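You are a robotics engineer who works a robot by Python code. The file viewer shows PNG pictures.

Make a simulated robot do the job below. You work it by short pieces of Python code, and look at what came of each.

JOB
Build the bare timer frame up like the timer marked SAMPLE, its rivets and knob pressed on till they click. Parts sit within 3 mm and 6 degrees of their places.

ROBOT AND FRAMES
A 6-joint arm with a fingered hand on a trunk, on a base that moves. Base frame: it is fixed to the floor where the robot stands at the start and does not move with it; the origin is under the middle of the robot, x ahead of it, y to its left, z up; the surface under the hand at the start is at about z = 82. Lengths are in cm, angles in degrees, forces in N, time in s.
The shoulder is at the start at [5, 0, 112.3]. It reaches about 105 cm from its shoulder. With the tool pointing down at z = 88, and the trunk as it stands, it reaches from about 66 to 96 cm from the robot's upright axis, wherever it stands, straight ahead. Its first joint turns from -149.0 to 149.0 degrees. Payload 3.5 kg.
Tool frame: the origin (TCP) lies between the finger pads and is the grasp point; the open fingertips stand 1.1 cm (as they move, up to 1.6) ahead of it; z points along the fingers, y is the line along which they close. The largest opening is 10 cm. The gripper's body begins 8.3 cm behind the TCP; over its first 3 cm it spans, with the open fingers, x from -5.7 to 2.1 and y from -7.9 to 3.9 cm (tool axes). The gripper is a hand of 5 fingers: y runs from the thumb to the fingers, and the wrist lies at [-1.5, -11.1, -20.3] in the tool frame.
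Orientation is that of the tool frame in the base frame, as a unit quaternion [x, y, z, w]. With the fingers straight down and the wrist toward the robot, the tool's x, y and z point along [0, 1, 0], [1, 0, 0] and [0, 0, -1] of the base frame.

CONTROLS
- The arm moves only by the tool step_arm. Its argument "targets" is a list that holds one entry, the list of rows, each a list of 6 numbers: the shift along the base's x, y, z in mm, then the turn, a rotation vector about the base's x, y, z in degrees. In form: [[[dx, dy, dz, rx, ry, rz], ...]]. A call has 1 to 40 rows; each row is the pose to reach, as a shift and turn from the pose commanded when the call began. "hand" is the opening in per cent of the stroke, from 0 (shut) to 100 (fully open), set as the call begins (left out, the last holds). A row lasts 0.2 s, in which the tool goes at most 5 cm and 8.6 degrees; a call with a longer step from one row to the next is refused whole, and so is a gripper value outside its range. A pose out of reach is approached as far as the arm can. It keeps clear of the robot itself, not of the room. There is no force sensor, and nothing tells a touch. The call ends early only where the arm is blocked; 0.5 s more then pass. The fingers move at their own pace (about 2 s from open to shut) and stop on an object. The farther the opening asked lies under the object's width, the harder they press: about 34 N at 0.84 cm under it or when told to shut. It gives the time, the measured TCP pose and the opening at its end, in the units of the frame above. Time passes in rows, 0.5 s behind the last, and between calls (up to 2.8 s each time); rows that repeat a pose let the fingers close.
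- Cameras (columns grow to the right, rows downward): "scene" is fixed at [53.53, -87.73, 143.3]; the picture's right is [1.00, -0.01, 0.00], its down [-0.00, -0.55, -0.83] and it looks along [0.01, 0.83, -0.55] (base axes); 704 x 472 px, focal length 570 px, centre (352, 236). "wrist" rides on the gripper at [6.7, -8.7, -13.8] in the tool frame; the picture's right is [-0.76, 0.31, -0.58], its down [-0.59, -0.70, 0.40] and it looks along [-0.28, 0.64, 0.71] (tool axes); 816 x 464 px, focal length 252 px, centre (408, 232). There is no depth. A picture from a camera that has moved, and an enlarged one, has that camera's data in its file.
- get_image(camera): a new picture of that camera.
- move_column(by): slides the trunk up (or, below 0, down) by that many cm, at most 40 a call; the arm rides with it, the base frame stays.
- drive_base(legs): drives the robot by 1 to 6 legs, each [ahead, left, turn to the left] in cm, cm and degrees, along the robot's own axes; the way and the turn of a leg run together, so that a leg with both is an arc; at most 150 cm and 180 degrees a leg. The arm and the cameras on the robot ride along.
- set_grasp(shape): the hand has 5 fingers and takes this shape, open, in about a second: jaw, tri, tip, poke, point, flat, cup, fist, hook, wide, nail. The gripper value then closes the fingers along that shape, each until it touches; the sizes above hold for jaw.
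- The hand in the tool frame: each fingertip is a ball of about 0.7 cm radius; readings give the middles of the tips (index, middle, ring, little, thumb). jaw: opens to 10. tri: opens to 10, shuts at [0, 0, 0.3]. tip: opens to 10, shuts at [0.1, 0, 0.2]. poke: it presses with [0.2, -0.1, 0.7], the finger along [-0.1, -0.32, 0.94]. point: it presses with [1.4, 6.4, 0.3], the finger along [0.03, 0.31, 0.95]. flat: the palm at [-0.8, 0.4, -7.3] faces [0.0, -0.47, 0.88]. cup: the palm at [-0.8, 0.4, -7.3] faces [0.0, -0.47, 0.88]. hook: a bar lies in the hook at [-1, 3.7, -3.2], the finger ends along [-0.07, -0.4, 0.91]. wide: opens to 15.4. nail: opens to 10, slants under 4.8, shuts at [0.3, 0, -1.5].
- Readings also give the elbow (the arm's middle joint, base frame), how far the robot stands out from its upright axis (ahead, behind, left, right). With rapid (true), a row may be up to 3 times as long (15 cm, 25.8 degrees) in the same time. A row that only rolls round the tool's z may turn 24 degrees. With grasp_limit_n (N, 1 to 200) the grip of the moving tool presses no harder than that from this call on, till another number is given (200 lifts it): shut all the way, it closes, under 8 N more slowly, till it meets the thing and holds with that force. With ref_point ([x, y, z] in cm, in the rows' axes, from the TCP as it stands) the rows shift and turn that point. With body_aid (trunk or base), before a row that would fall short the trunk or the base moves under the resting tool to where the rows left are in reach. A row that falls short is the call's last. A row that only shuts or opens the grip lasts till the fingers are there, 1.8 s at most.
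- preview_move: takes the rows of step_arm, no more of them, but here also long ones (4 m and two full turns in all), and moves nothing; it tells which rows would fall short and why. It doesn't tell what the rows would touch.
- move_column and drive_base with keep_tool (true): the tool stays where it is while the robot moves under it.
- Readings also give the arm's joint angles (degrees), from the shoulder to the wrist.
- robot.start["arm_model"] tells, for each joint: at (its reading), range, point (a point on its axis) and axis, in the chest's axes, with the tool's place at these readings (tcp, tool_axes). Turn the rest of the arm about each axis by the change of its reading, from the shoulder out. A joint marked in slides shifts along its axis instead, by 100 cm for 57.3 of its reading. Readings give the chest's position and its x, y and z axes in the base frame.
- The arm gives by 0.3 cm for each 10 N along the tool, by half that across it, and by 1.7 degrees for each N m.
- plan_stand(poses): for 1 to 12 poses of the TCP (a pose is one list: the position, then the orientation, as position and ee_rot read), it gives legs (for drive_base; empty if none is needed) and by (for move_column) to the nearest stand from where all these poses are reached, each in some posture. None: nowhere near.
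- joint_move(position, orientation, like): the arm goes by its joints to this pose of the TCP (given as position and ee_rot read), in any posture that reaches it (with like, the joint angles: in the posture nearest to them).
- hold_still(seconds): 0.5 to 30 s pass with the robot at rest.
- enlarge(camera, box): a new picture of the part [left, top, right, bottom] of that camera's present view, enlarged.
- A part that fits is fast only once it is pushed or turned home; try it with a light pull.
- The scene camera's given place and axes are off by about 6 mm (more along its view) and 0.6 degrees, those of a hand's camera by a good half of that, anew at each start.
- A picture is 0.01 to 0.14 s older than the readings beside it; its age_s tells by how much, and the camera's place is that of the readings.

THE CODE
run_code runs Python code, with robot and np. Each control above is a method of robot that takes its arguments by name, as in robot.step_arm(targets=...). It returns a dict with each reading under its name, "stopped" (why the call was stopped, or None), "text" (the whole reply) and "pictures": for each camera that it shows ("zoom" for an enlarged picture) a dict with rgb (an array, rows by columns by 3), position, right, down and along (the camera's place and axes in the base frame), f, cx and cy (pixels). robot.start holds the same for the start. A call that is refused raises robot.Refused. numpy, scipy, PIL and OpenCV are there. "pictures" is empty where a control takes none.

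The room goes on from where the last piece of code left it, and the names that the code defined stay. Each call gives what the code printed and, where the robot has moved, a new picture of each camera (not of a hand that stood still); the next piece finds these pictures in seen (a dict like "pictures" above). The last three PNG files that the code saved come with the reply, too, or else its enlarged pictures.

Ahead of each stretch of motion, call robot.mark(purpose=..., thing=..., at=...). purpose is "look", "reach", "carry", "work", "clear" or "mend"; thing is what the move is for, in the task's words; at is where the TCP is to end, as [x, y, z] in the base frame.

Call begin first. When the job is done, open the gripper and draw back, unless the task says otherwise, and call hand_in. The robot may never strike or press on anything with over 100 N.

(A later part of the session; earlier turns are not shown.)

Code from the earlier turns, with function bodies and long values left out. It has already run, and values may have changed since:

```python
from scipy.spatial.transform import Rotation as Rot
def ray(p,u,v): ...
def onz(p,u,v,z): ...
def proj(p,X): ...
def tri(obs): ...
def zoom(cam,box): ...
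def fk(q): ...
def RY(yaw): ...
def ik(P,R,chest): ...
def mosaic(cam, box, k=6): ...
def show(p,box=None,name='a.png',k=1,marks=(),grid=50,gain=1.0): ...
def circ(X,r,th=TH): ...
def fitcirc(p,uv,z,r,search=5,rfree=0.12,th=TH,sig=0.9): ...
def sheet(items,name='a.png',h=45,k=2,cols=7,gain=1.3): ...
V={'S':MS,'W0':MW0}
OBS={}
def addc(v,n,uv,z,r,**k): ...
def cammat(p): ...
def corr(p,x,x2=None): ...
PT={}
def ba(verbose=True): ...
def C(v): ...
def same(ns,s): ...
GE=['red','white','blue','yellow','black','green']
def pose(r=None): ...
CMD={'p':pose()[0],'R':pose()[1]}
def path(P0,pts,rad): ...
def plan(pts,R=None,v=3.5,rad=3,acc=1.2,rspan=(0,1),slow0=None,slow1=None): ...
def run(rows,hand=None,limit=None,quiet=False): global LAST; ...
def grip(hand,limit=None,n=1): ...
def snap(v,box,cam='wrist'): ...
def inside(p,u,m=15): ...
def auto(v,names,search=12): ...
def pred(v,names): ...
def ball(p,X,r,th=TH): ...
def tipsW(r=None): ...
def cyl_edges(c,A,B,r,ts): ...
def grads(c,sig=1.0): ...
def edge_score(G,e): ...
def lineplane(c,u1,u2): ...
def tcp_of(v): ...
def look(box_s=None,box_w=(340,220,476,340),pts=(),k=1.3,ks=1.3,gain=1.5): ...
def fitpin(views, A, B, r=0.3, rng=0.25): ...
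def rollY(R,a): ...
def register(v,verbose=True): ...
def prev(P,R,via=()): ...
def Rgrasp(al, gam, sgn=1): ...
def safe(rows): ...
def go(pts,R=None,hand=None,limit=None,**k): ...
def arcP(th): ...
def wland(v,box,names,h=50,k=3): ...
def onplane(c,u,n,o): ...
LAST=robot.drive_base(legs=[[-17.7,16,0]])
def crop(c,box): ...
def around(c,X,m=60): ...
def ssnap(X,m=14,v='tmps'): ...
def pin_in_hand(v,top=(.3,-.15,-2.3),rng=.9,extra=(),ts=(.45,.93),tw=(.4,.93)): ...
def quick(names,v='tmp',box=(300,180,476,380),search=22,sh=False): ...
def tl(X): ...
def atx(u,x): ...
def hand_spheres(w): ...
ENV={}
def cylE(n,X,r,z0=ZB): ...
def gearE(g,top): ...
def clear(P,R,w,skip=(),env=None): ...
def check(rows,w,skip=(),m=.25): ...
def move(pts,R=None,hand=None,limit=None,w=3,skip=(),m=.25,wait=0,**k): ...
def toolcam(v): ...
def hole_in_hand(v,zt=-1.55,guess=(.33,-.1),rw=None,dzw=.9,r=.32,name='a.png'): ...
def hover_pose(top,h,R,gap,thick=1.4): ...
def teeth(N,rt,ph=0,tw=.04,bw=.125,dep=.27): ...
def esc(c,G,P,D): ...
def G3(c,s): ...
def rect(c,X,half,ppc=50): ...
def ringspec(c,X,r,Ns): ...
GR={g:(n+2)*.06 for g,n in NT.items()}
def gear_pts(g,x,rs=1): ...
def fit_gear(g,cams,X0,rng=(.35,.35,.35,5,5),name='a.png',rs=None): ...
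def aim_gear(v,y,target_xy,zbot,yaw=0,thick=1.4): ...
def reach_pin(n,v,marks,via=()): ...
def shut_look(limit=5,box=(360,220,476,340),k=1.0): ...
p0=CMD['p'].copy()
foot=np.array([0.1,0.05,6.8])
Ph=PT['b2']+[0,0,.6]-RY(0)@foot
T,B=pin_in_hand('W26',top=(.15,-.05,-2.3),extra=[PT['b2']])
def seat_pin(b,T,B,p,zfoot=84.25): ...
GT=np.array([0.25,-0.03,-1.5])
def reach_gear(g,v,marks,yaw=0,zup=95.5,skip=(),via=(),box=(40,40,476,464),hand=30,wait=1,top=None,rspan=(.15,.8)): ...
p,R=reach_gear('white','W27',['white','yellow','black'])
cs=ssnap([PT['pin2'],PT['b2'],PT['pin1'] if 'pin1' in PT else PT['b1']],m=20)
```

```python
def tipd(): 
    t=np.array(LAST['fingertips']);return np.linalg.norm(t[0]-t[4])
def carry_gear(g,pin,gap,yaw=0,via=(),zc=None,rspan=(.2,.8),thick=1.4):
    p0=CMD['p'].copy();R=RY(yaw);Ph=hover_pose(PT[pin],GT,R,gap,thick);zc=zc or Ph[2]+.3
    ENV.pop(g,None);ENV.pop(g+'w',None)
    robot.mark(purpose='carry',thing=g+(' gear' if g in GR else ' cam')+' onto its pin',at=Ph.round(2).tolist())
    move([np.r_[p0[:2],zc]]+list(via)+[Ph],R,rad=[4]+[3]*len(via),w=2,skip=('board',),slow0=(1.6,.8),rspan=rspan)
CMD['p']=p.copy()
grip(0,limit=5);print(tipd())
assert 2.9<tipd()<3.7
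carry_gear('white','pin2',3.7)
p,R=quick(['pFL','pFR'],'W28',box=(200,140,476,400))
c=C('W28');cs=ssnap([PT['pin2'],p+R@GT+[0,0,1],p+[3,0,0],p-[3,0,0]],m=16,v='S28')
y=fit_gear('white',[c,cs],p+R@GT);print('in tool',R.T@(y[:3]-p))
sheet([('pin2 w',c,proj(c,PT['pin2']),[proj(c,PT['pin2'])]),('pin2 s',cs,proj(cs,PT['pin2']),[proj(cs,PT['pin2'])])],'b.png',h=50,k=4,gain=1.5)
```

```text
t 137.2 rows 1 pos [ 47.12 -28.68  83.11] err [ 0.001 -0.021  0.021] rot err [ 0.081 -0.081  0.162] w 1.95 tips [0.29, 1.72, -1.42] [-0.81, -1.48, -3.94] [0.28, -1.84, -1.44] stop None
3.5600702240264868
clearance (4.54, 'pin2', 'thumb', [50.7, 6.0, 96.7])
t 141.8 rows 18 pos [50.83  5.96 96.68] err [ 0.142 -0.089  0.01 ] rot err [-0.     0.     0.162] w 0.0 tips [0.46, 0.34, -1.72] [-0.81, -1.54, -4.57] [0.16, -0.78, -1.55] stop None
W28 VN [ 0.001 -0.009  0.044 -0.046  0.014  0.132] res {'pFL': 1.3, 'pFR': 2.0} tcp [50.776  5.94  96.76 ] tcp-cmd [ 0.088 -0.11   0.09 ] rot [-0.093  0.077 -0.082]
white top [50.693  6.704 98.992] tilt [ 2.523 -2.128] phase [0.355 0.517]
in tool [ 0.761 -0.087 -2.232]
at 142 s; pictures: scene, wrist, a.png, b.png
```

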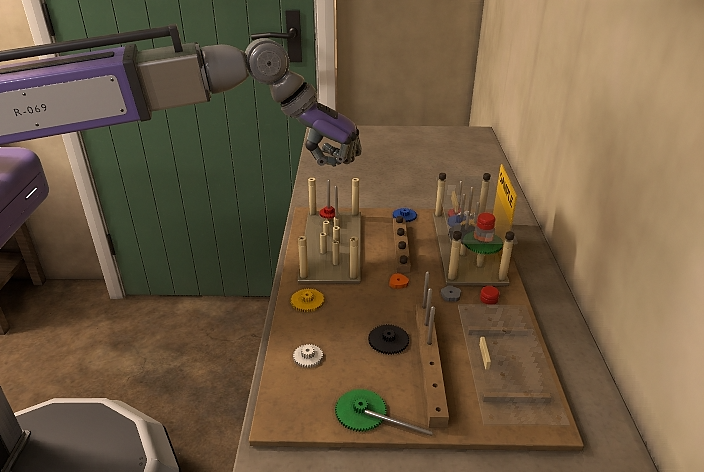

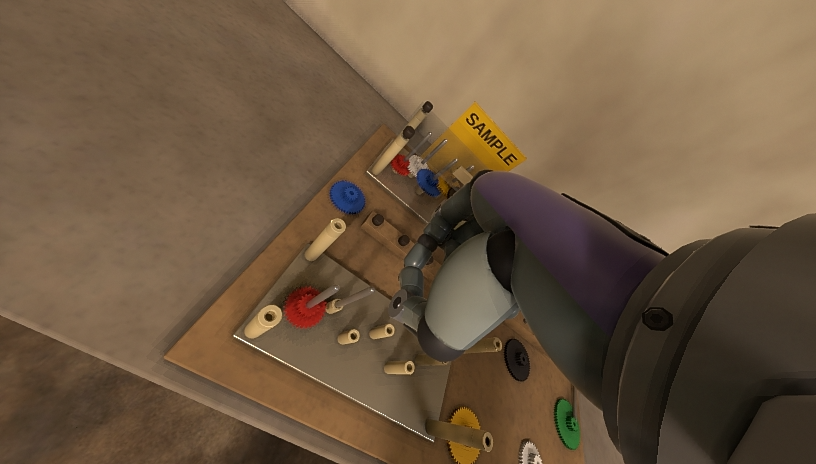

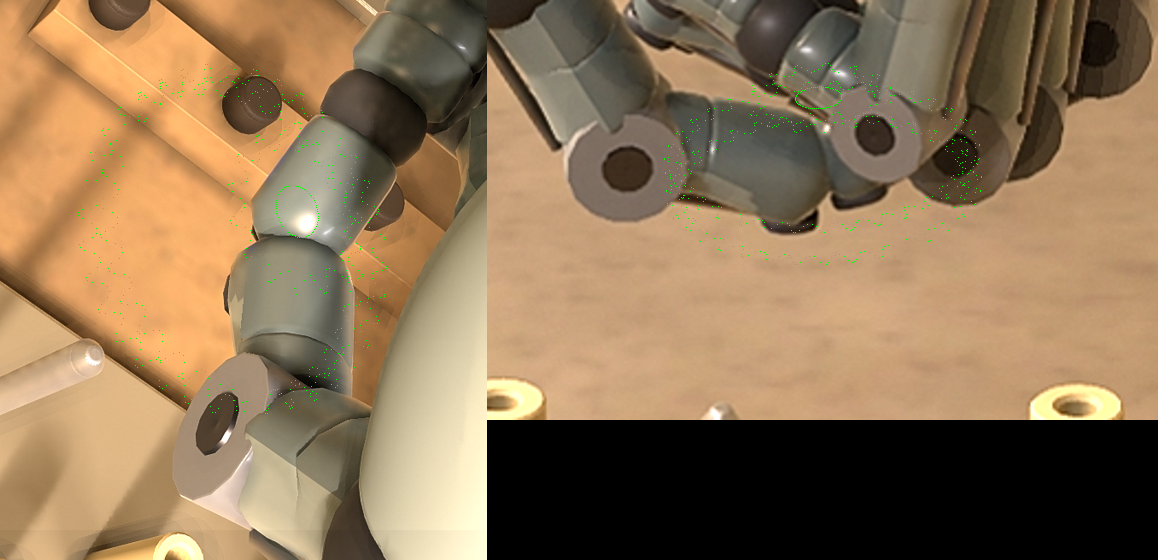

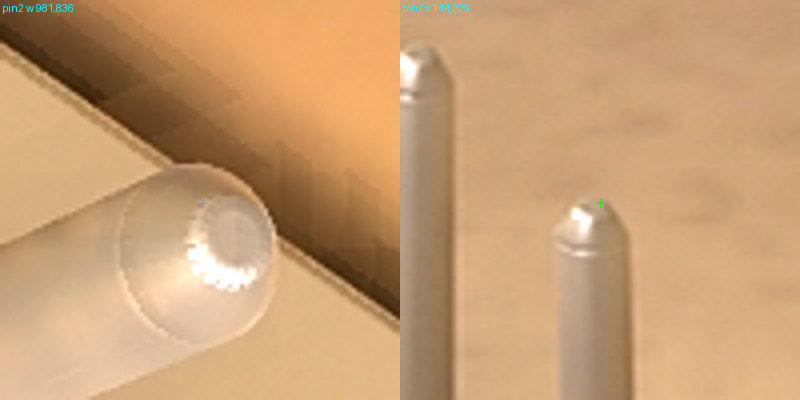

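```python
for k in V:
    if V[k]['cam']=='wrist' and 'tips' in V[k] and k not in('tmp',):
        t=np.array(V[k]['tips']);print(k,V[k]['tcp'][0],t[0],t[4],round(np.linalg.norm(t[0]-t[4]),2),np.round(tcp_of(k)[0],2))
cs=ssnap([PT['white']+[3,3,0],PT['white']-[3,3,1]],m=8,v='S29');show(cs,None,'b.png',k=2,gain=1.2,marks=[proj(cs,PT['white']),proj(cs,circ(PT['white'],.32))])
print(PT['red'],GE)
```

```text
W1 [ 55.91 -42.96 104.99] [0.   2.02 0.36] [ 0.   -2.07  0.31] 4.09 [ 55.92 -42.97 105.1 ]
W2 [ 64.24 -39.43  91.61] [0.   2.02 0.36] [ 0.   -2.07  0.31] 4.09 [ 64.2  -39.42  91.62]
W3 [ 64.35 -39.58  95.16] [ 0.82  5.51 -0.13] [-0.02 -5.67  0.35] 11.22 [ 64.3  -39.53  95.08]
W4 [ 64.6  -39.44  94.35] [ 0.14  5.55 -0.03] [ 0.02 -5.66  0.34] 11.22 [ 64.44 -39.46  94.46]
W5 [ 64.43 -39.39  94.52] [ 0.14  5.55 -0.03] [ 0.   -5.84  0.28] 11.4 [ 64.37 -39.33  94.47]
W6 [ 70.18 -39.64  94.26] [0.11 1.49 0.25] [ 0.03 -1.57  0.23] 3.06 [ 70.09 -39.62  94.39]
W7 [ 72.84 -39.77  88.45] [0.16 1.58 0.25] [ 0.01 -1.6   0.28] 3.18 [ 73.08 -39.7   88.54]
W8 [ 72.53 -39.72  86.54] [0.16 1.31 0.27] [ 0.08 -1.41  0.35] 2.72 [ 72.8  -39.74  86.55]
W9 [ 70.51 -39.55  90.21] [0.11 0.88 0.15] [-0.05 -0.92  0.28] 1.81 [ 70.64 -39.58  90.17]
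W10 [ 72.78 -39.86  86.09] [0.01 1.41 0.27] [ 0.   -1.44  0.28] 2.85 [ 73.07 -39.84  86.1 ]
W11 [ 72.71 -39.77  88.48] [0.16 1.65 0.45] [-0.01 -1.79  0.24] 3.45 [ 73.03 -39.86  88.55]
W12 [ 67.04 -39.04  85.3 ] [0.05 1.48 0.38] [-0.03 -1.52  0.29] 3.0 [ 67.31 -39.16  85.36]
W13 [ 67.02 -38.99  85.31] [0.2  0.45 0.21] [-0.29 -1.    0.18] 1.53 [ 67.35 -39.1   85.39]
W14 [ 67.02 -38.99  85.31] [0.18 0.52 0.11] [ 0.05 -0.59  0.22] 1.12 [ 67.3  -39.12  85.44]
W15 [ 72.47 -39.7   88.86] [0.13 1.33 0.37] [-0.04 -1.41  0.26] 2.75 [ 72.68 -39.87  88.85]
W16 [ 72.31 -40.29  86.29] [0.13 1.33 0.37] [-0.04 -1.41  0.26] 2.75 [ 72.51 -40.52  86.35]
W17 [ 67.84 -39.73  92.12] [0.23 0.91 0.2 ] [ 0.15 -0.73  0.27] 1.64 [ 67.93 -39.83  92.19]
W17b [ 67.84 -39.73  92.12] [0.23 0.91 0.2 ] [ 0.15 -0.73  0.27] 1.64 [ 68.   -39.85  92.09]
W18 [ 64.31 -35.4   94.55] [ 0.3   1.76 -1.46] [ 0.19 -1.97 -1.49] 3.73 [ 64.29 -35.23  94.6 ]
W19 [ 47.08 -19.59 100.9 ] [ 0.46  0.71 -1.61] [ 0.29 -0.9  -1.61] 1.62 [ 47.02 -19.49 100.93]
W20 [49.07  8.7  92.75] [ 0.46  0.71 -1.61] [ 0.29 -0.9  -1.61] 1.62 [48.94  8.73 92.78]
W21 [49.04  8.78 90.73] [ 0.46  0.71 -1.61] [ 0.29 -0.9  -1.61] 1.62 [49.02  8.78 90.86]
W21b [49.04  8.78 90.73] [ 0.46  0.71 -1.61] [ 0.29 -0.9  -1.61] 1.62 [49.02  8.78 90.86]
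W22 [ 57.01 -18.42  83.86] [ 0.28  2.17 -1.32] [ 0.22 -2.28 -1.49] 4.45 [ 57.05 -18.38  83.88]
W23 [49.19  8.49 95.68] [ 0.36  1.45 -1.41] [ 0.3  -1.72 -1.5 ] 3.17 [49.23  8.52 95.82]
W24 [ 64.59 -32.05  89.89] [ 0.4   1.42 -1.51] [ 0.31 -1.44 -1.5 ] 2.86 [ 64.56 -32.05  89.92]
W25 [ 64.59 -32.06  89.88] [ 0.4   1.38 -1.51] [ 0.3  -1.42 -1.42] 2.8 [ 64.55 -32.06  89.93]
W26 [50.74  6.06 93.47] [ 0.49  0.67 -1.59] [ 0.32 -0.99 -1.5 ] 1.67 [50.65  6.13 93.44]
W27 [ 47.11 -28.67  83.07] [ 0.21  2.23 -1.41] [ 0.19 -2.29 -1.47] 4.52 [ 47.12 -28.66  83.09]
W28 [50.83  5.96 96.68] [ 0.46  0.34 -1.72] [ 0.16 -0.78 -1.55] 1.17 [50.78  5.94 96.76]
[ 56.967 -18.041  84.602] ['red', 'white', 'blue', 'yellow', 'black', 'green']
at 142 s; pictures: b.png
```

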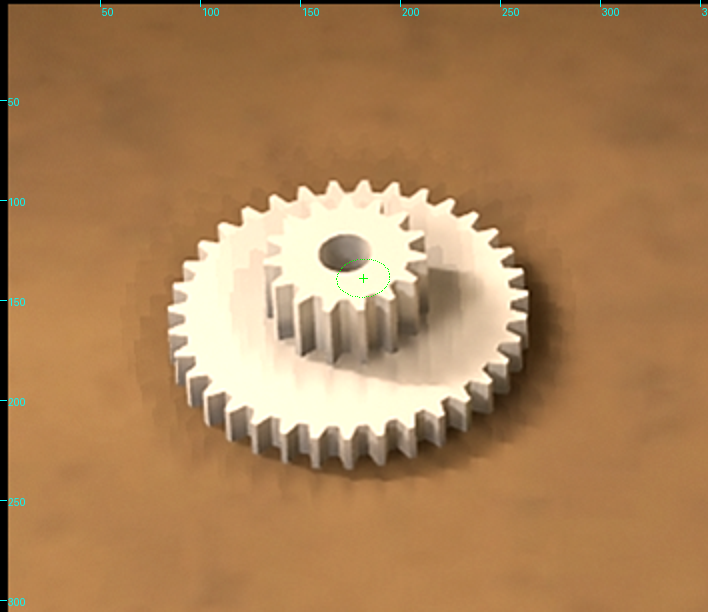

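```python
u,rr=fitcirc(cs,np.array([171.,126]),84.6,.32,search=5,rfree=.05);Xw=onz(cs,*u,84.6)
u0=OBS.get(('S','white'));print(Xw,rr)
# keep the same scene bias as the earlier fix
X0=onz(C('S'),*u0,84.6) if u0 is not None else PT['white'];print(X0-PT['white'])
for k in [k for k in OBS if k[1]=='white']: del OBS[k]
PT['white']=Xw+(PT['white']-X0);gearE('white',PT['white']);print(PT['white'])
CMD['p']=p.copy()
GT=np.array([0.25,-0.03,-1.62])
Pp=PT['white']-RY(0)@GT
robot.mark(purpose='mend',thing='white gear',at=Pp.round(2).tolist())
move([np.r_[Pp[:2],94.5],Pp],RY(0),hand=28,rad=[4],w=2.8,skip=('white','whitew','board'),slow1=(2.5,.8))
p,R=quick(['yellow','black'],'W29',box=(100,100,476,400));c=C('W29')
u,rr=fitcirc(c,proj(c,PT['white']),84.6,.32,search=16,rfree=.05);Xw=onz(c,*u,84.6);print('white',Xw,'in tool',R.T@(Xw-p))
show(c,[u[0]-330,u[1]-260,u[0]+250,u[1]+300],'a.png',k=1.3,gain=1.1,marks=[u,proj(c,circ(Xw,.32))],grid=0)
cs=ssnap([PT['white']+[5,3,2],PT['white']-[5,3,1]],m=8);show(cs,None,'b.png',k=2,gain=1.2)
```

```text
[ 46.881 -28.128  84.6  ] 0.31858299268681917
[-0.007  0.     0.004]
[ 46.888 -28.128  84.596]
clearance (4.29, 'blackw', 'index', [46.9, -28.4, 83.0])
t 146.3 rows 18 pos [ 46.77 -28.43  82.97] err [-0.148 -0.052 -0.006] rot err [-0.     0.     0.162] w 2.8 tips [0.19, 2.12, -1.33] [-0.87, -1.29, -3.38] [0.16, -2.16, -1.52] stop None
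W29 VN [ 0.    -0.015  0.004  0.162 -0.013  0.004] res {'yellow': 0.3, 'black': 0.3} tcp [ 46.822 -28.399  83.042] tcp-cmd [-0.096 -0.021  0.066] rot [-0.028  0.098 -0.062]
white [ 46.873 -28.143  84.6  ] in tool [ 0.255  0.048 -1.558]
at 146 s; pictures: scene, wrist, a.png, b.png
```

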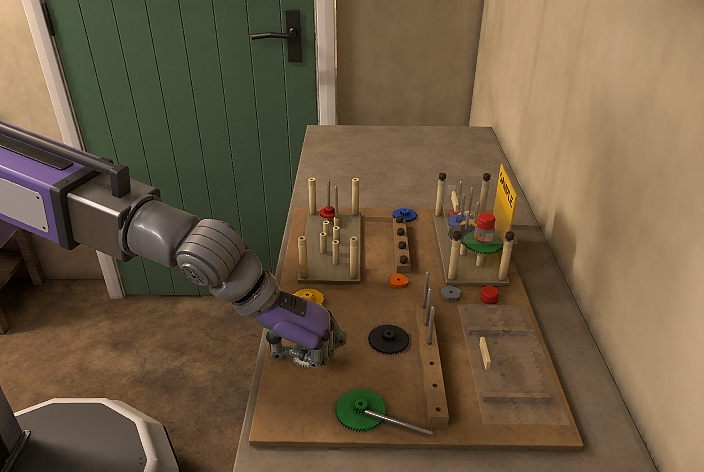

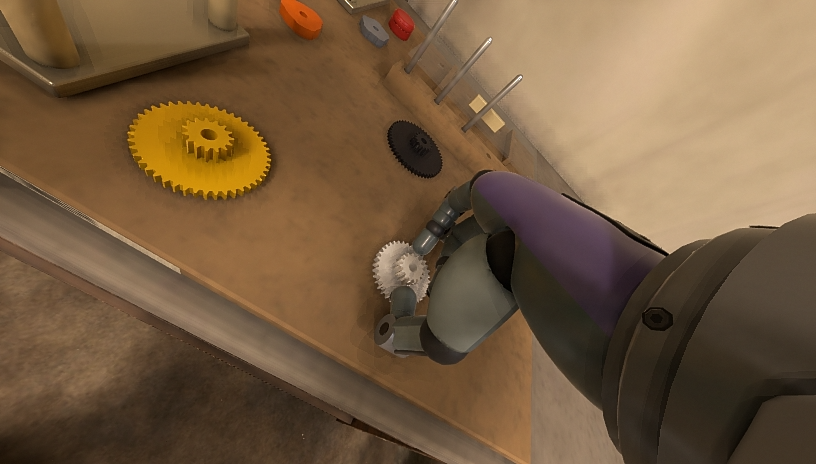

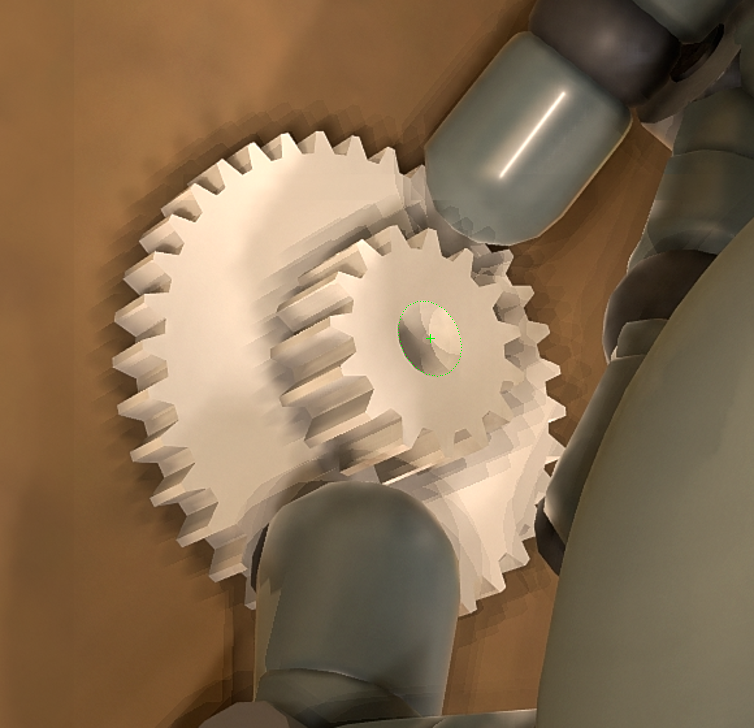

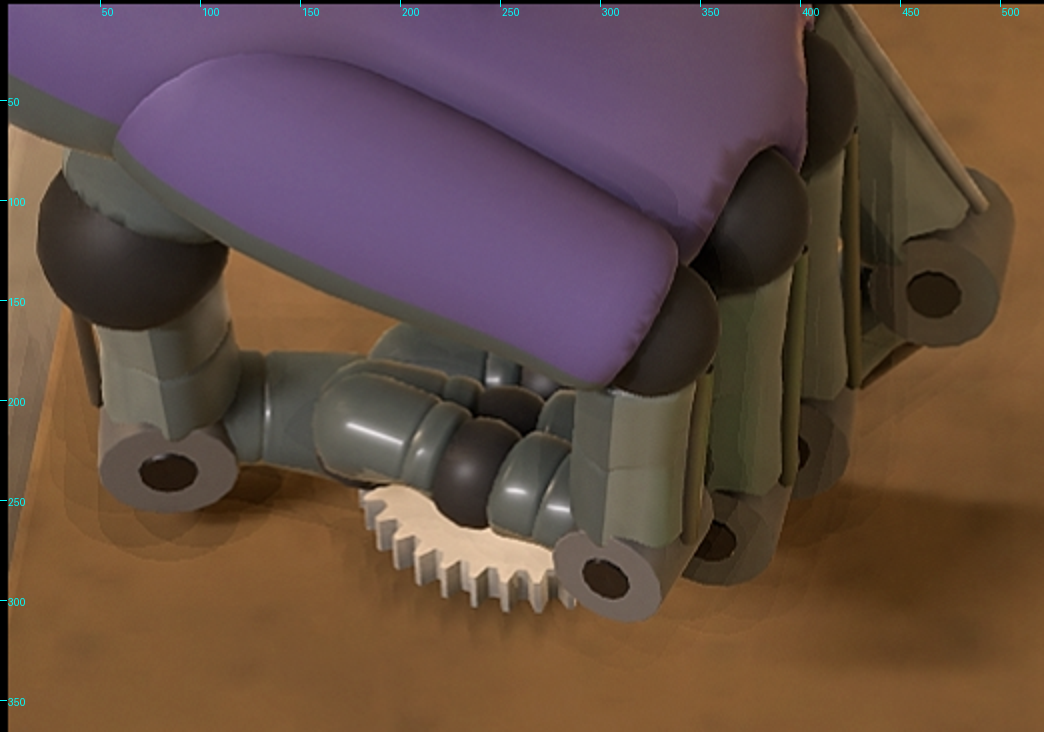

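```python
robot.mark(purpose='mend',thing='white gear',at=CMD['p'].round(2).tolist())
grip(0,limit=5,n=3);print(tipd())
snap('tmp',[360,220,476,340]);show(V['tmp'],None,'a.png',k=1.3,gain=1.1)
r=robot.get_image(camera='wrist');print({k:v for k,v in r.items() if k not in('pictures','text')})
```

```text
t 147.5 rows 3 pos [ 46.73 -28.41  82.95] err [-0.188 -0.032 -0.026] rot err [ 0.081 -0.081  0.162] w 2.09 tips [0.21, 1.73, -1.4] [-0.93, -1.38, -3.72] [0.24, -1.81, -1.57] stop None
3.5442065402569303
{'stopped': None, 'taken': ''}
at 147 s; pictures: scene, wrist, a.png
```

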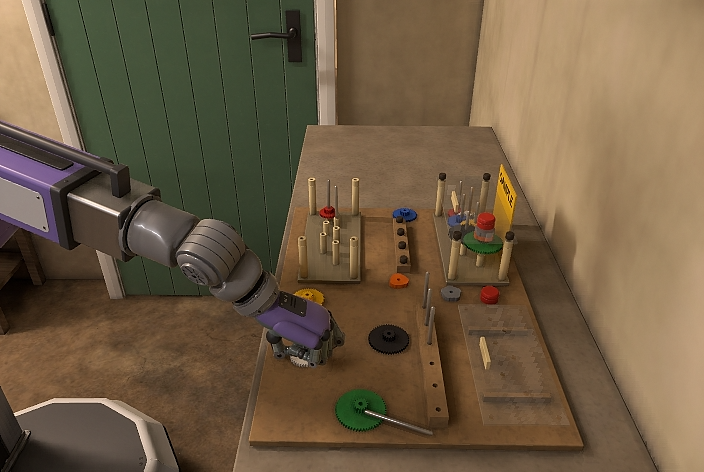

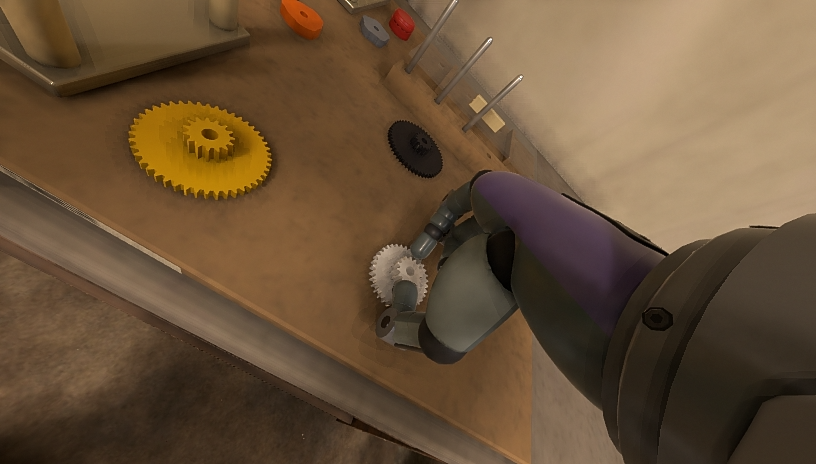

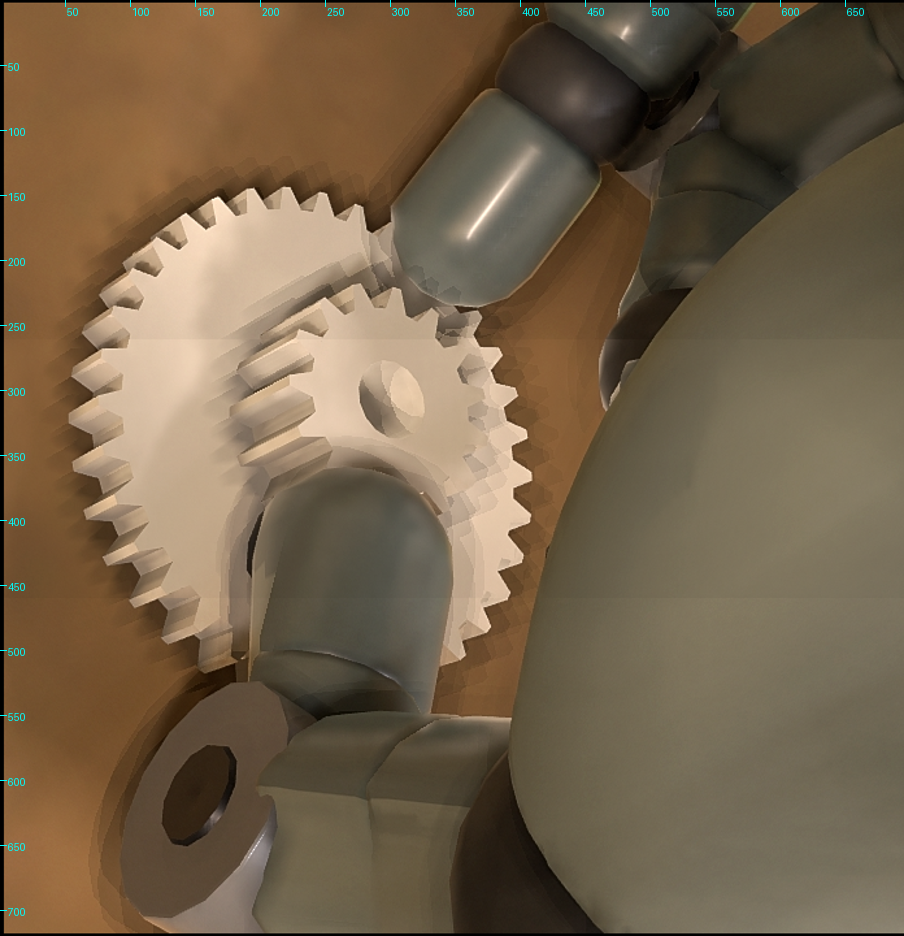

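```python
p,R=quick(['yellow','black'],'W30',box=(100,100,476,400));c=C('W30')
u,rr=fitcirc(c,proj(c,PT['white']+[-.3,0,0]),84.6,.32,search=16,rfree=.05);Xw=onz(c,*u,84.6);print('white',Xw,'in tool',R.T@(Xw-p))
T=p+np.array(LAST['fingertips'])@R.T
show(c,[u[0]-200,u[1]-220,u[0]+200,u[1]+200],'a.png',k=2.4,gain=1.3,marks=[u,proj(c,circ(Xw,.32)),proj(c,circ(Xw,1.02)),proj(c,circ(Xw-[0,0,.9],2.22))]+[ball(c,t,.7) for t in T[[0,4]]]+[proj(c,t) for t in T[[0,4]]]+[proj(c,t-[0,0,.8]) for t in T[[0,4]]],grid=0)
cs=ssnap([PT['white']+[5,3,2],PT['white']-[5,3,1]],m=8);show(cs,None,'b.png',k=2,gain=1.4,marks=[ball(cs,t,.7) for t in T[[0,4]]])
c28=C('S28');p28,R28=tcp_of('W28');T28=p28+np.array(V['W28']['tips'])@R28.T
u=proj(c28,T28[0]);show(c28,[u[0]-130,u[1]-70,u[0]+110,u[1]+70],'c.png',k=4.5,gain=1.5,marks=[ball(c28,t,.7) for t in T28[[0,4]]]+[proj(c28,t) for t in T28[[0,4]]],grid=0)
```

```text
W30 VN [-0.    -0.016  0.005  0.185 -0.016 -0.001] res {'yellow': 0.3, 'black': 0.4} tcp [ 46.8   -28.381  83.02 ] tcp-cmd [-0.118 -0.002  0.044] rot [-0.034  0.084 -0.045]
white [ 46.472 -28.029  84.6  ] in tool [ 0.35 -0.33 -1.58]
at 147 s; pictures: a.png, b.png, c.png
```

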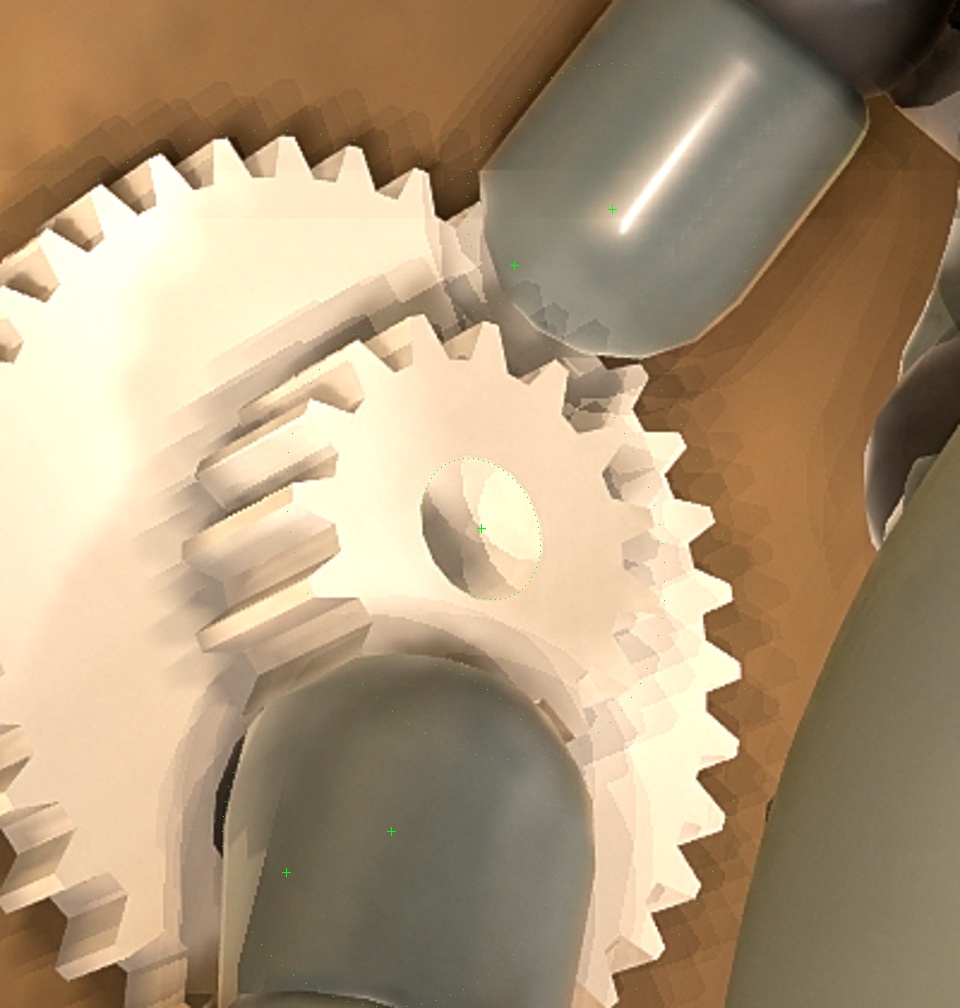

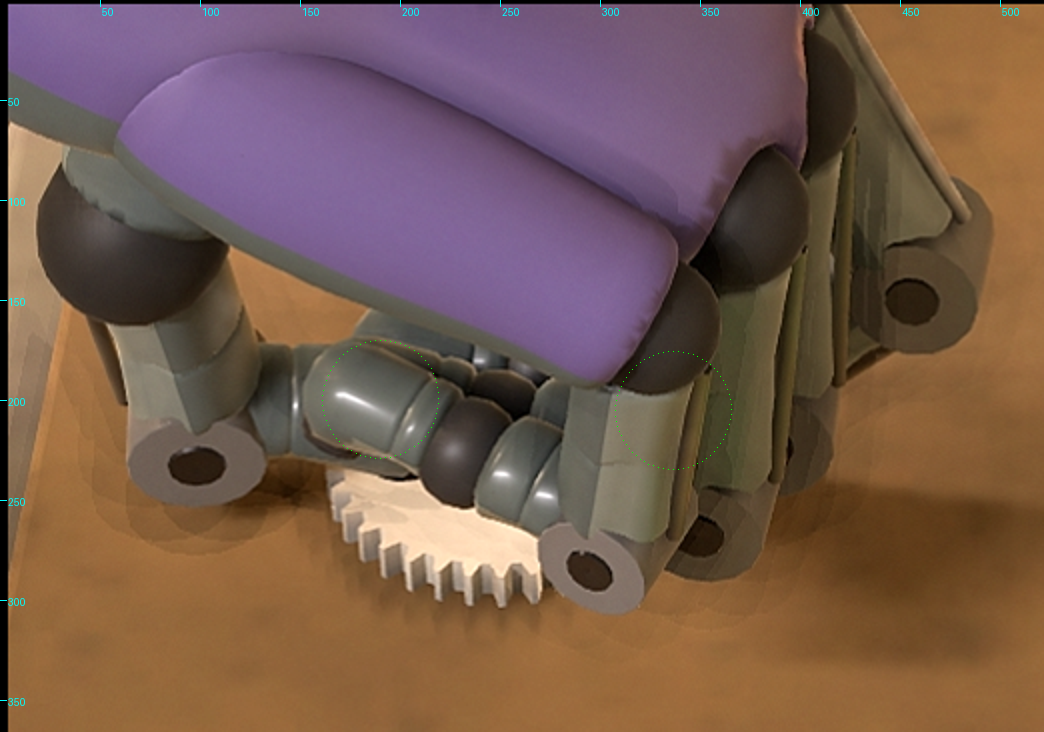

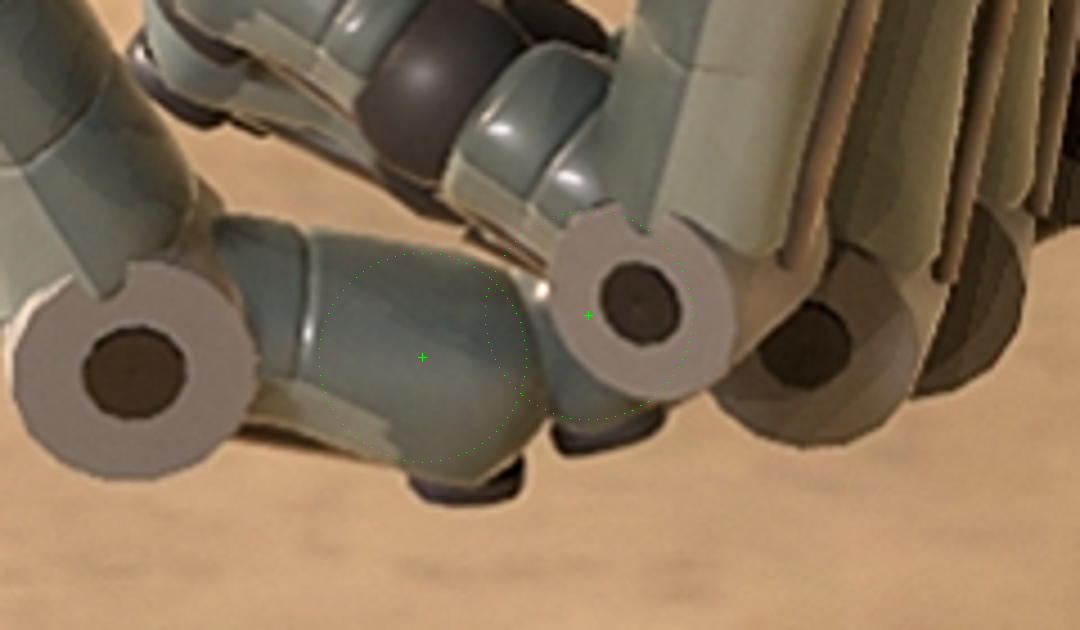

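```python
TILT=Rot.from_euler('x',-2.5,degrees=True).as_matrix()   # about tool x: index side up
def RG(yaw): return RY(yaw)@TILT
print(RG(0)@np.array([0,1,0]))
GT=np.array([0.27,-0.06,-1.52])
PT['white']=Xw.copy();gearE('white',Xw)
CMD['p']=p.copy()
Pp=Xw-RG(0)@GT;print(Pp-p)
robot.mark(purpose='mend',thing='white gear',at=Pp.round(2).tolist())
rv=np.degrees(Rot.from_matrix(RG(0)@CMD['R'].T).as_rotvec());d=(Pp-p)*10
rows=[np.zeros(6),np.r_[0,0,3.0,rv*.5],np.r_[d[:2],d[2]+2,rv],np.r_[d,rv]]
safe(np.array(rows));run(rows,hand=24)
p,R=quick(['yellow','black'],'W31',box=(100,100,476,400));c=C('W31')
u,rr=fitcirc(c,proj(c,Xw),84.6,.32,search=16,rfree=.05);Xw=onz(c,*u,84.6);print('white',Xw,'in tool',R.T@(Xw-p))
T=p+np.array(LAST['fingertips'])@R.T;print(T[[0,4]]-Xw)
show(c,[u[0]-200,u[1]-220,u[0]+200,u[1]+200],'a.png',k=2,gain=1.1,marks=[u],grid=0)
```

```text
[0.999 0.    0.044]
[-0.201  0.081  0.064]
t 148.8 rows 4 pos [ 46.69 -28.31  82.97] err [ 0.091 -0.011 -0.114] rot err [-0.    -0.255  0.   ] w 2.5 tips [0.27, 1.87, -1.38] [-0.82, -1.32, -3.32] [0.3, -2.03, -1.63] stop None
W31 VN [-0.002 -0.002  0.035 -0.102  0.087 -0.017] res {'yellow': 0.4, 'black': 0.5} tcp [ 46.574 -28.282  83.063] tcp-cmd [-0.025  0.017 -0.021] rot [ 0.075 -0.119 -0.042]
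white [ 46.568 -27.973  84.6  ] in tool [ 0.311  0.064 -1.535]
[[ 1.811 -0.042 -0.072]
 [-2.096 -0.009 -0.001]]
at 149 s; pictures: scene, wrist, a.png
```

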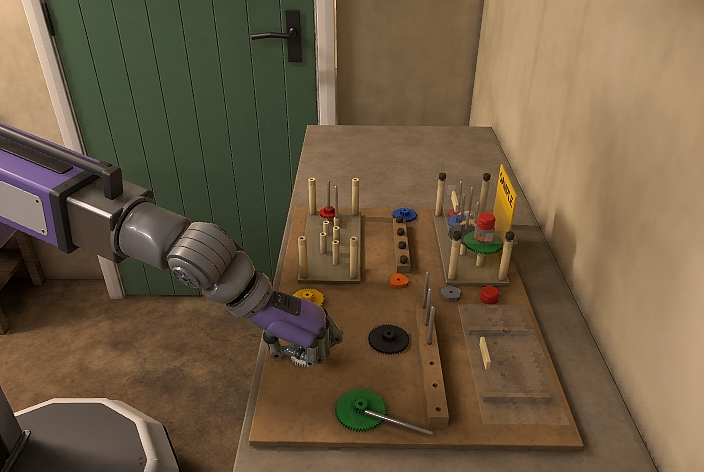

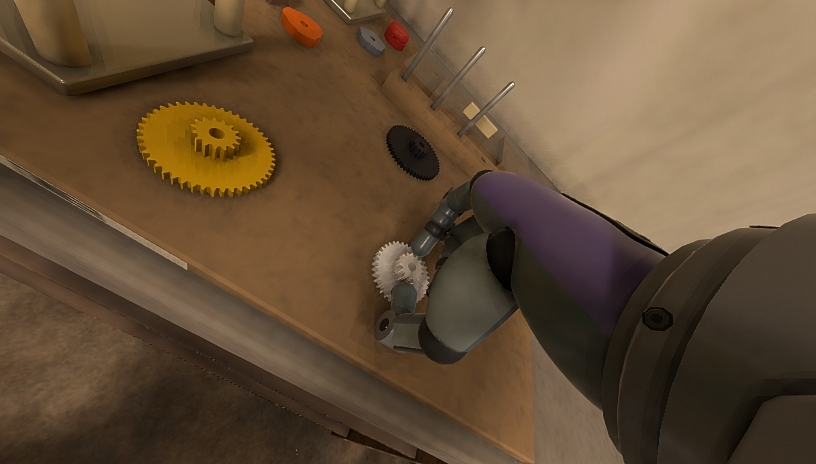

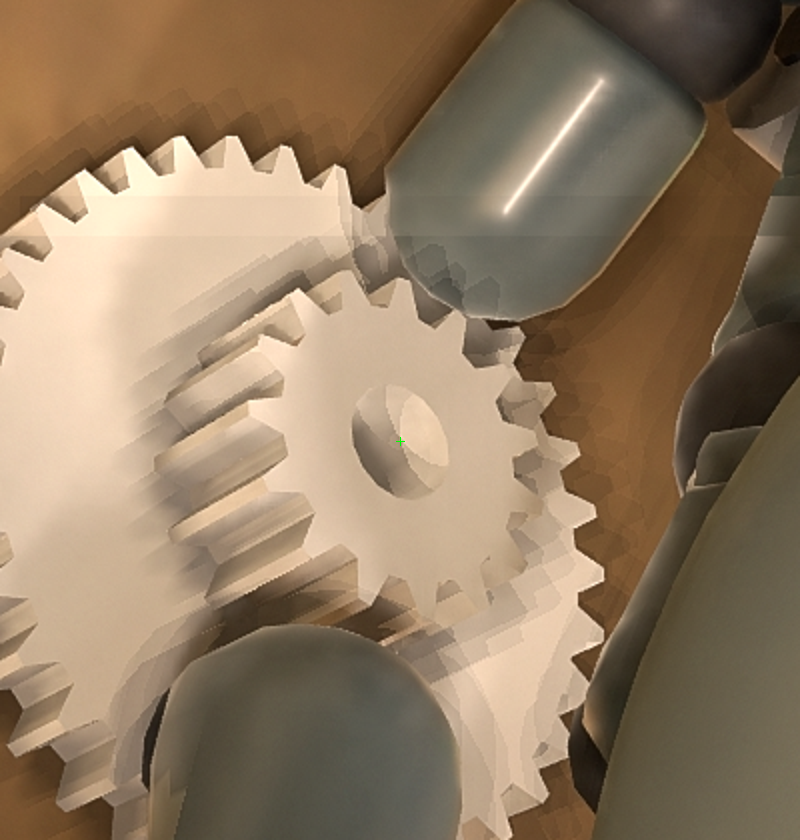

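```python
CMD['p']=p.copy()
grip(0,limit=5,n=3);print(tipd())
p,R=quick(['yellow','black'],'W32',box=(100,100,476,400));c=C('W32')
u,rr=fitcirc(c,proj(c,Xw),84.6,.32,search=16,rfree=.05);Xw=onz(c,*u,84.6);print('white',Xw,'in tool',R.T@(Xw-p))
T=p+np.array(LAST['fingertips'])@R.T;print(T[[0,4]]-Xw)
show(c,[u[0]-200,u[1]-220,u[0]+200,u[1]+200],'a.png',k=2,gain=1.1,marks=[u],grid=0)
```

```text
t 150.0 rows 3 pos [ 46.7  -28.32  82.92] err [ 0.126 -0.038 -0.143] rot err [-0.    -0.093  0.   ] w 1.35 tips [0.41, 1.25, -1.5] [-0.78, -1.33, -3.59] [0.32, -1.52, -1.59] stop None
2.772922645873844
W32 VN [-0.003 -0.002  0.036 -0.108  0.084 -0.021] res {'yellow': 0.4, 'black': 0.5} tcp [ 46.585 -28.287  83.014] tcp-cmd [ 0.011 -0.005 -0.049] rot [ 0.065 -0.016 -0.037]
white [ 46.539 -27.862  84.6  ] in tool [ 0.427  0.023 -1.586]
[[ 1.229 -0.018 -0.032]
 [-1.542 -0.106 -0.064]]
at 150 s; pictures: scene, wrist, a.png
```

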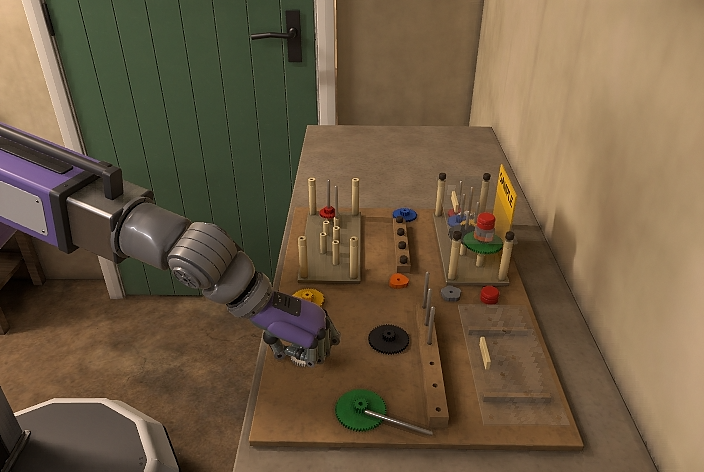

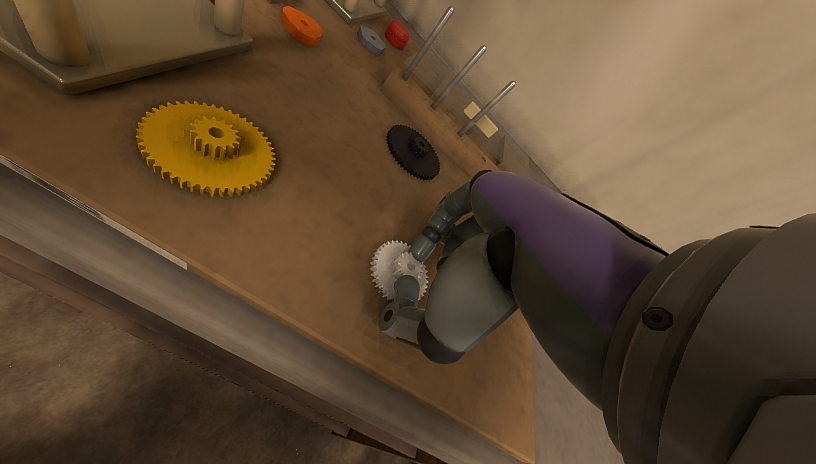

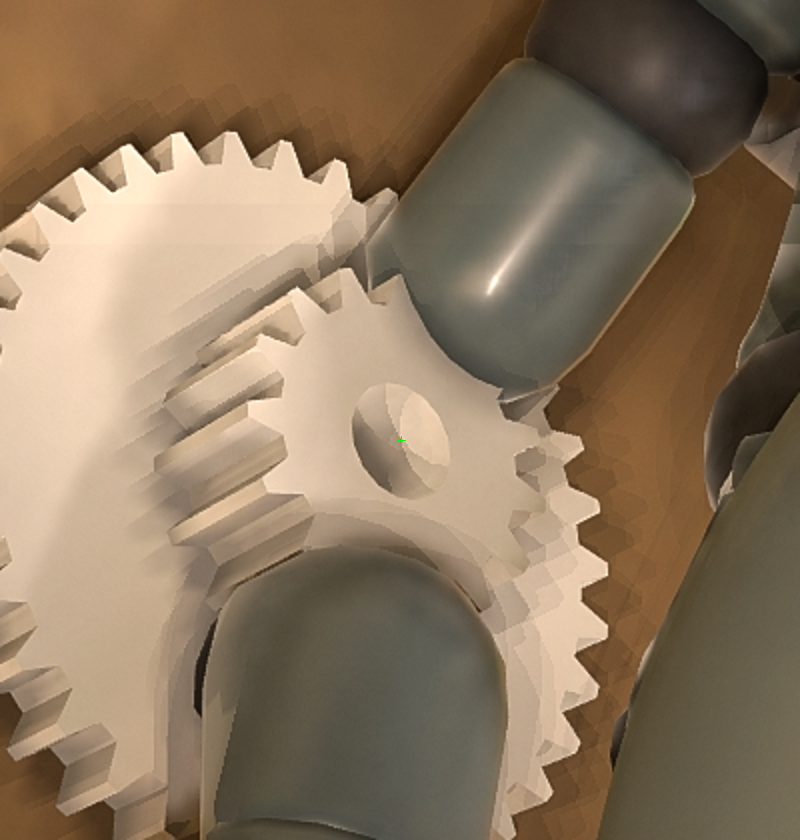

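```python
def carry_gear(g,pin,gap,yaw=0,via=(),zc=None,rspan=(.2,.8),thick=1.4,h=None,R=None):
    p0=CMD['p'].copy();R=RG(yaw) if R is None else R;Ph=hover_pose(PT[pin],GT if h is None else h,R,gap,thick);zc=zc or Ph[2]+.3
    ENV.pop(g,None);ENV.pop(g+'w',None)
    robot.mark(purpose='carry',thing=g+(' gear' if g in GR else ' cam')+' onto its pin',at=Ph.round(2).tolist())
    move([np.r_[p0[:2],zc]]+list(via)+[Ph],R,rad=[4]+[3]*len(via),w=1.4,skip=('board',),slow0=(1.6,.8),rspan=rspan)
def meas_gear(g,pin,v,marks,h=None,box=(200,140,476,400)):
    p,R=quick(marks,v,box=box);h=GT if h is None else h;X0=p+R@h
    c=C(v);cs=ssnap([PT[pin]-[0,0,1],X0+[0,0,1],X0+[GR[g]+1,0,0],X0-[GR[g]+1,0,0]],m=16,v='S'+v[1:])
    y=fit_gear(g,[c,cs],X0);print('in tool',R.T@(y[:3]-p))
    sheet([(pin+' w',c,proj(c,PT[pin]),[proj(c,PT[pin])]),(pin+' s',cs,proj(cs,PT[pin]),[proj(cs,PT[pin])])],'b.png',h=50,k=4,gain=1.5)
    print('pred w',proj(c,PT[pin]),'pred s',proj(cs,PT[pin]))
    return p,R,c,cs,y
CMD['p']=p.copy();h=R.T@(Xw-p)
PT['pin2']=np.array([50.6,6.22,93.07])
carry_gear('white','pin2',3.6,h=h)
print(tipd())
p,R,c,cs,y=meas_gear('white','pin2','W33',['pFL','pFR'],h=h)
```

```text
clearance (4.25, 'pin2', 'thumb', [50.6, 5.8, 96.5])
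t 154.9 rows 18 pos [50.76  5.76 96.41] err [ 0.114 -0.033 -0.074] rot err [ 0.    -0.093 -0.   ] w 0.0 tips [0.5, 0.43, -1.8] [-0.78, -1.54, -4.65] [0.3, -0.69, -1.55] stop None
1.1648605066702191
W33 VN [-0.024 -0.005  0.037 -0.005 -0.137  0.045] res {'pFL': 1.3, 'pFR': 1.5} tcp [50.639  5.8   96.457] tcp-cmd [-0.007  0.006 -0.028] rot [-0.067 -0.027 -0.046]
white top [50.532  6.575 98.729] tilt [5.003 5.085] phase [0.077 0.463]
in tool [ 0.773 -0.008 -2.275]
pred w [1037.283  883.772] pred s [204.111 270.979]
at 155 s; pictures: scene, wrist, a.png, b.png
```

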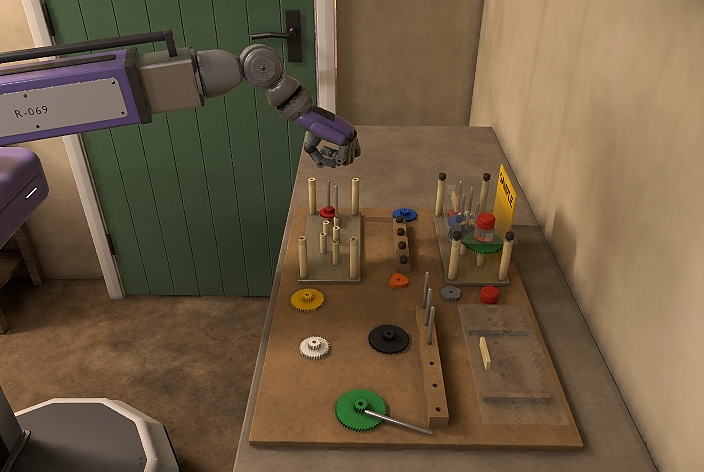

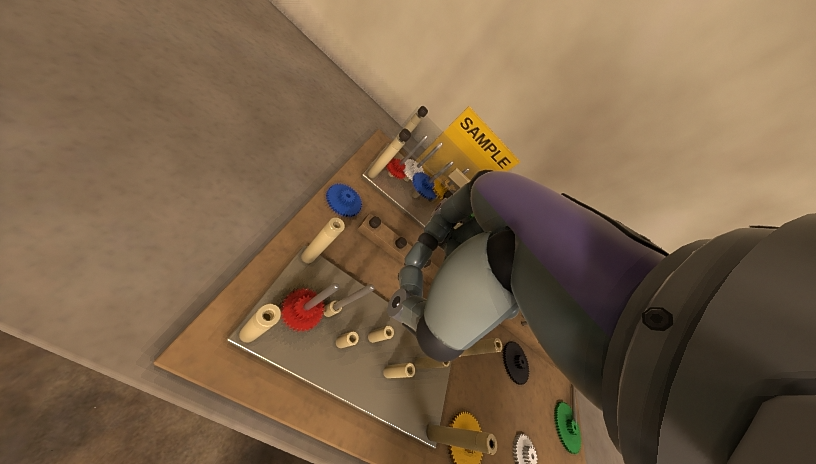

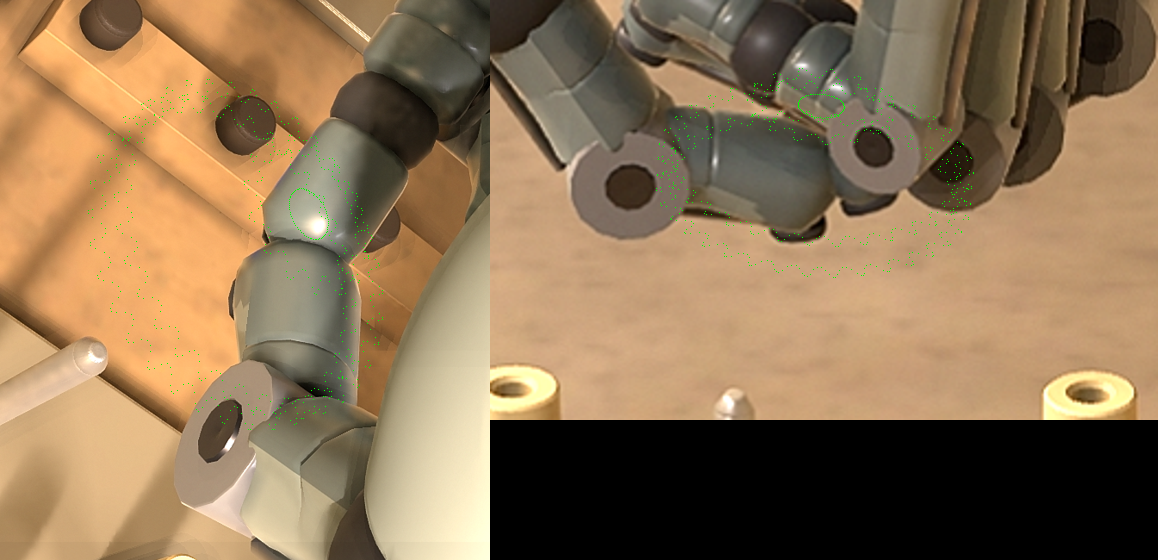

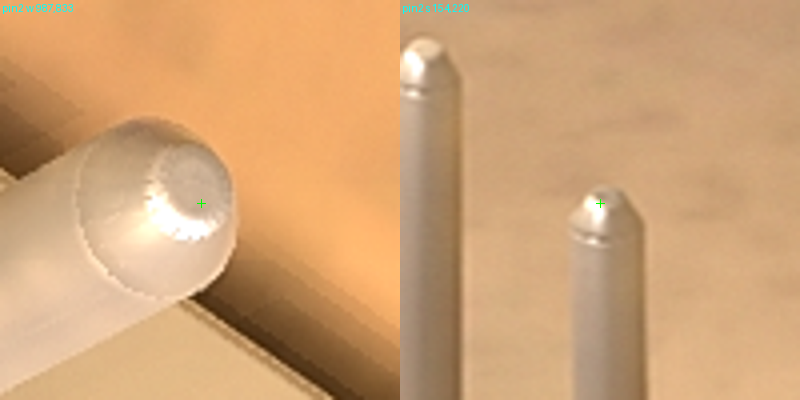

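```python
for k in ['W1','W2','W3','W4','W5','W6']: print(k,V[k]['tips'])
cs=ssnap([np.array([47.6,-25.5,84.6])+[3,3,0],np.array([47.6,-25.5,84.6])-[3,3,1]],m=8,v='S34');show(cs,None,'b.png',k=2,gain=1.1)
print(GR)
```

```text
W1 [[0.0, 2.02, 0.36], [-0.93, -1.06, -3.16], [-2.41, -1.78, -4.1], [-3.49, -1.51, -4.89], [0.0, -2.07, 0.31]]
W2 [[0.0, 2.02, 0.36], [-0.93, -1.06, -3.16], [-2.41, -1.78, -4.1], [-3.5, -1.55, -4.86], [0.0, -2.07, 0.31]]
W3 [[0.82, 5.51, -0.13], [-0.97, 5.08, 0.42], [-2.41, -1.78, -4.1], [-3.32, -1.58, -4.9], [-0.02, -5.67, 0.35]]
W4 [[0.14, 5.55, -0.03], [-0.9, -1.04, -2.95], [-2.31, -1.54, -4.1], [-3.34, -1.68, -4.87], [0.02, -5.66, 0.34]]
W5 [[0.14, 5.55, -0.03], [-0.95, -1.08, -3.17], [-2.31, -1.54, -4.1], [-3.34, -1.68, -4.87], [0.0, -5.84, 0.28]]
W6 [[0.11, 1.49, 0.25], [-0.83, -1.19, -3.31], [-2.3, -1.67, -4.16], [-3.34, -1.68, -4.87], [0.03, -1.57, 0.23]]
{'red': 1.92, 'white': 2.2199999999999998, 'blue': 2.52, 'yellow': 2.82, 'black': 3.12, 'green': 3.42}
at 155 s; pictures: b.png
```

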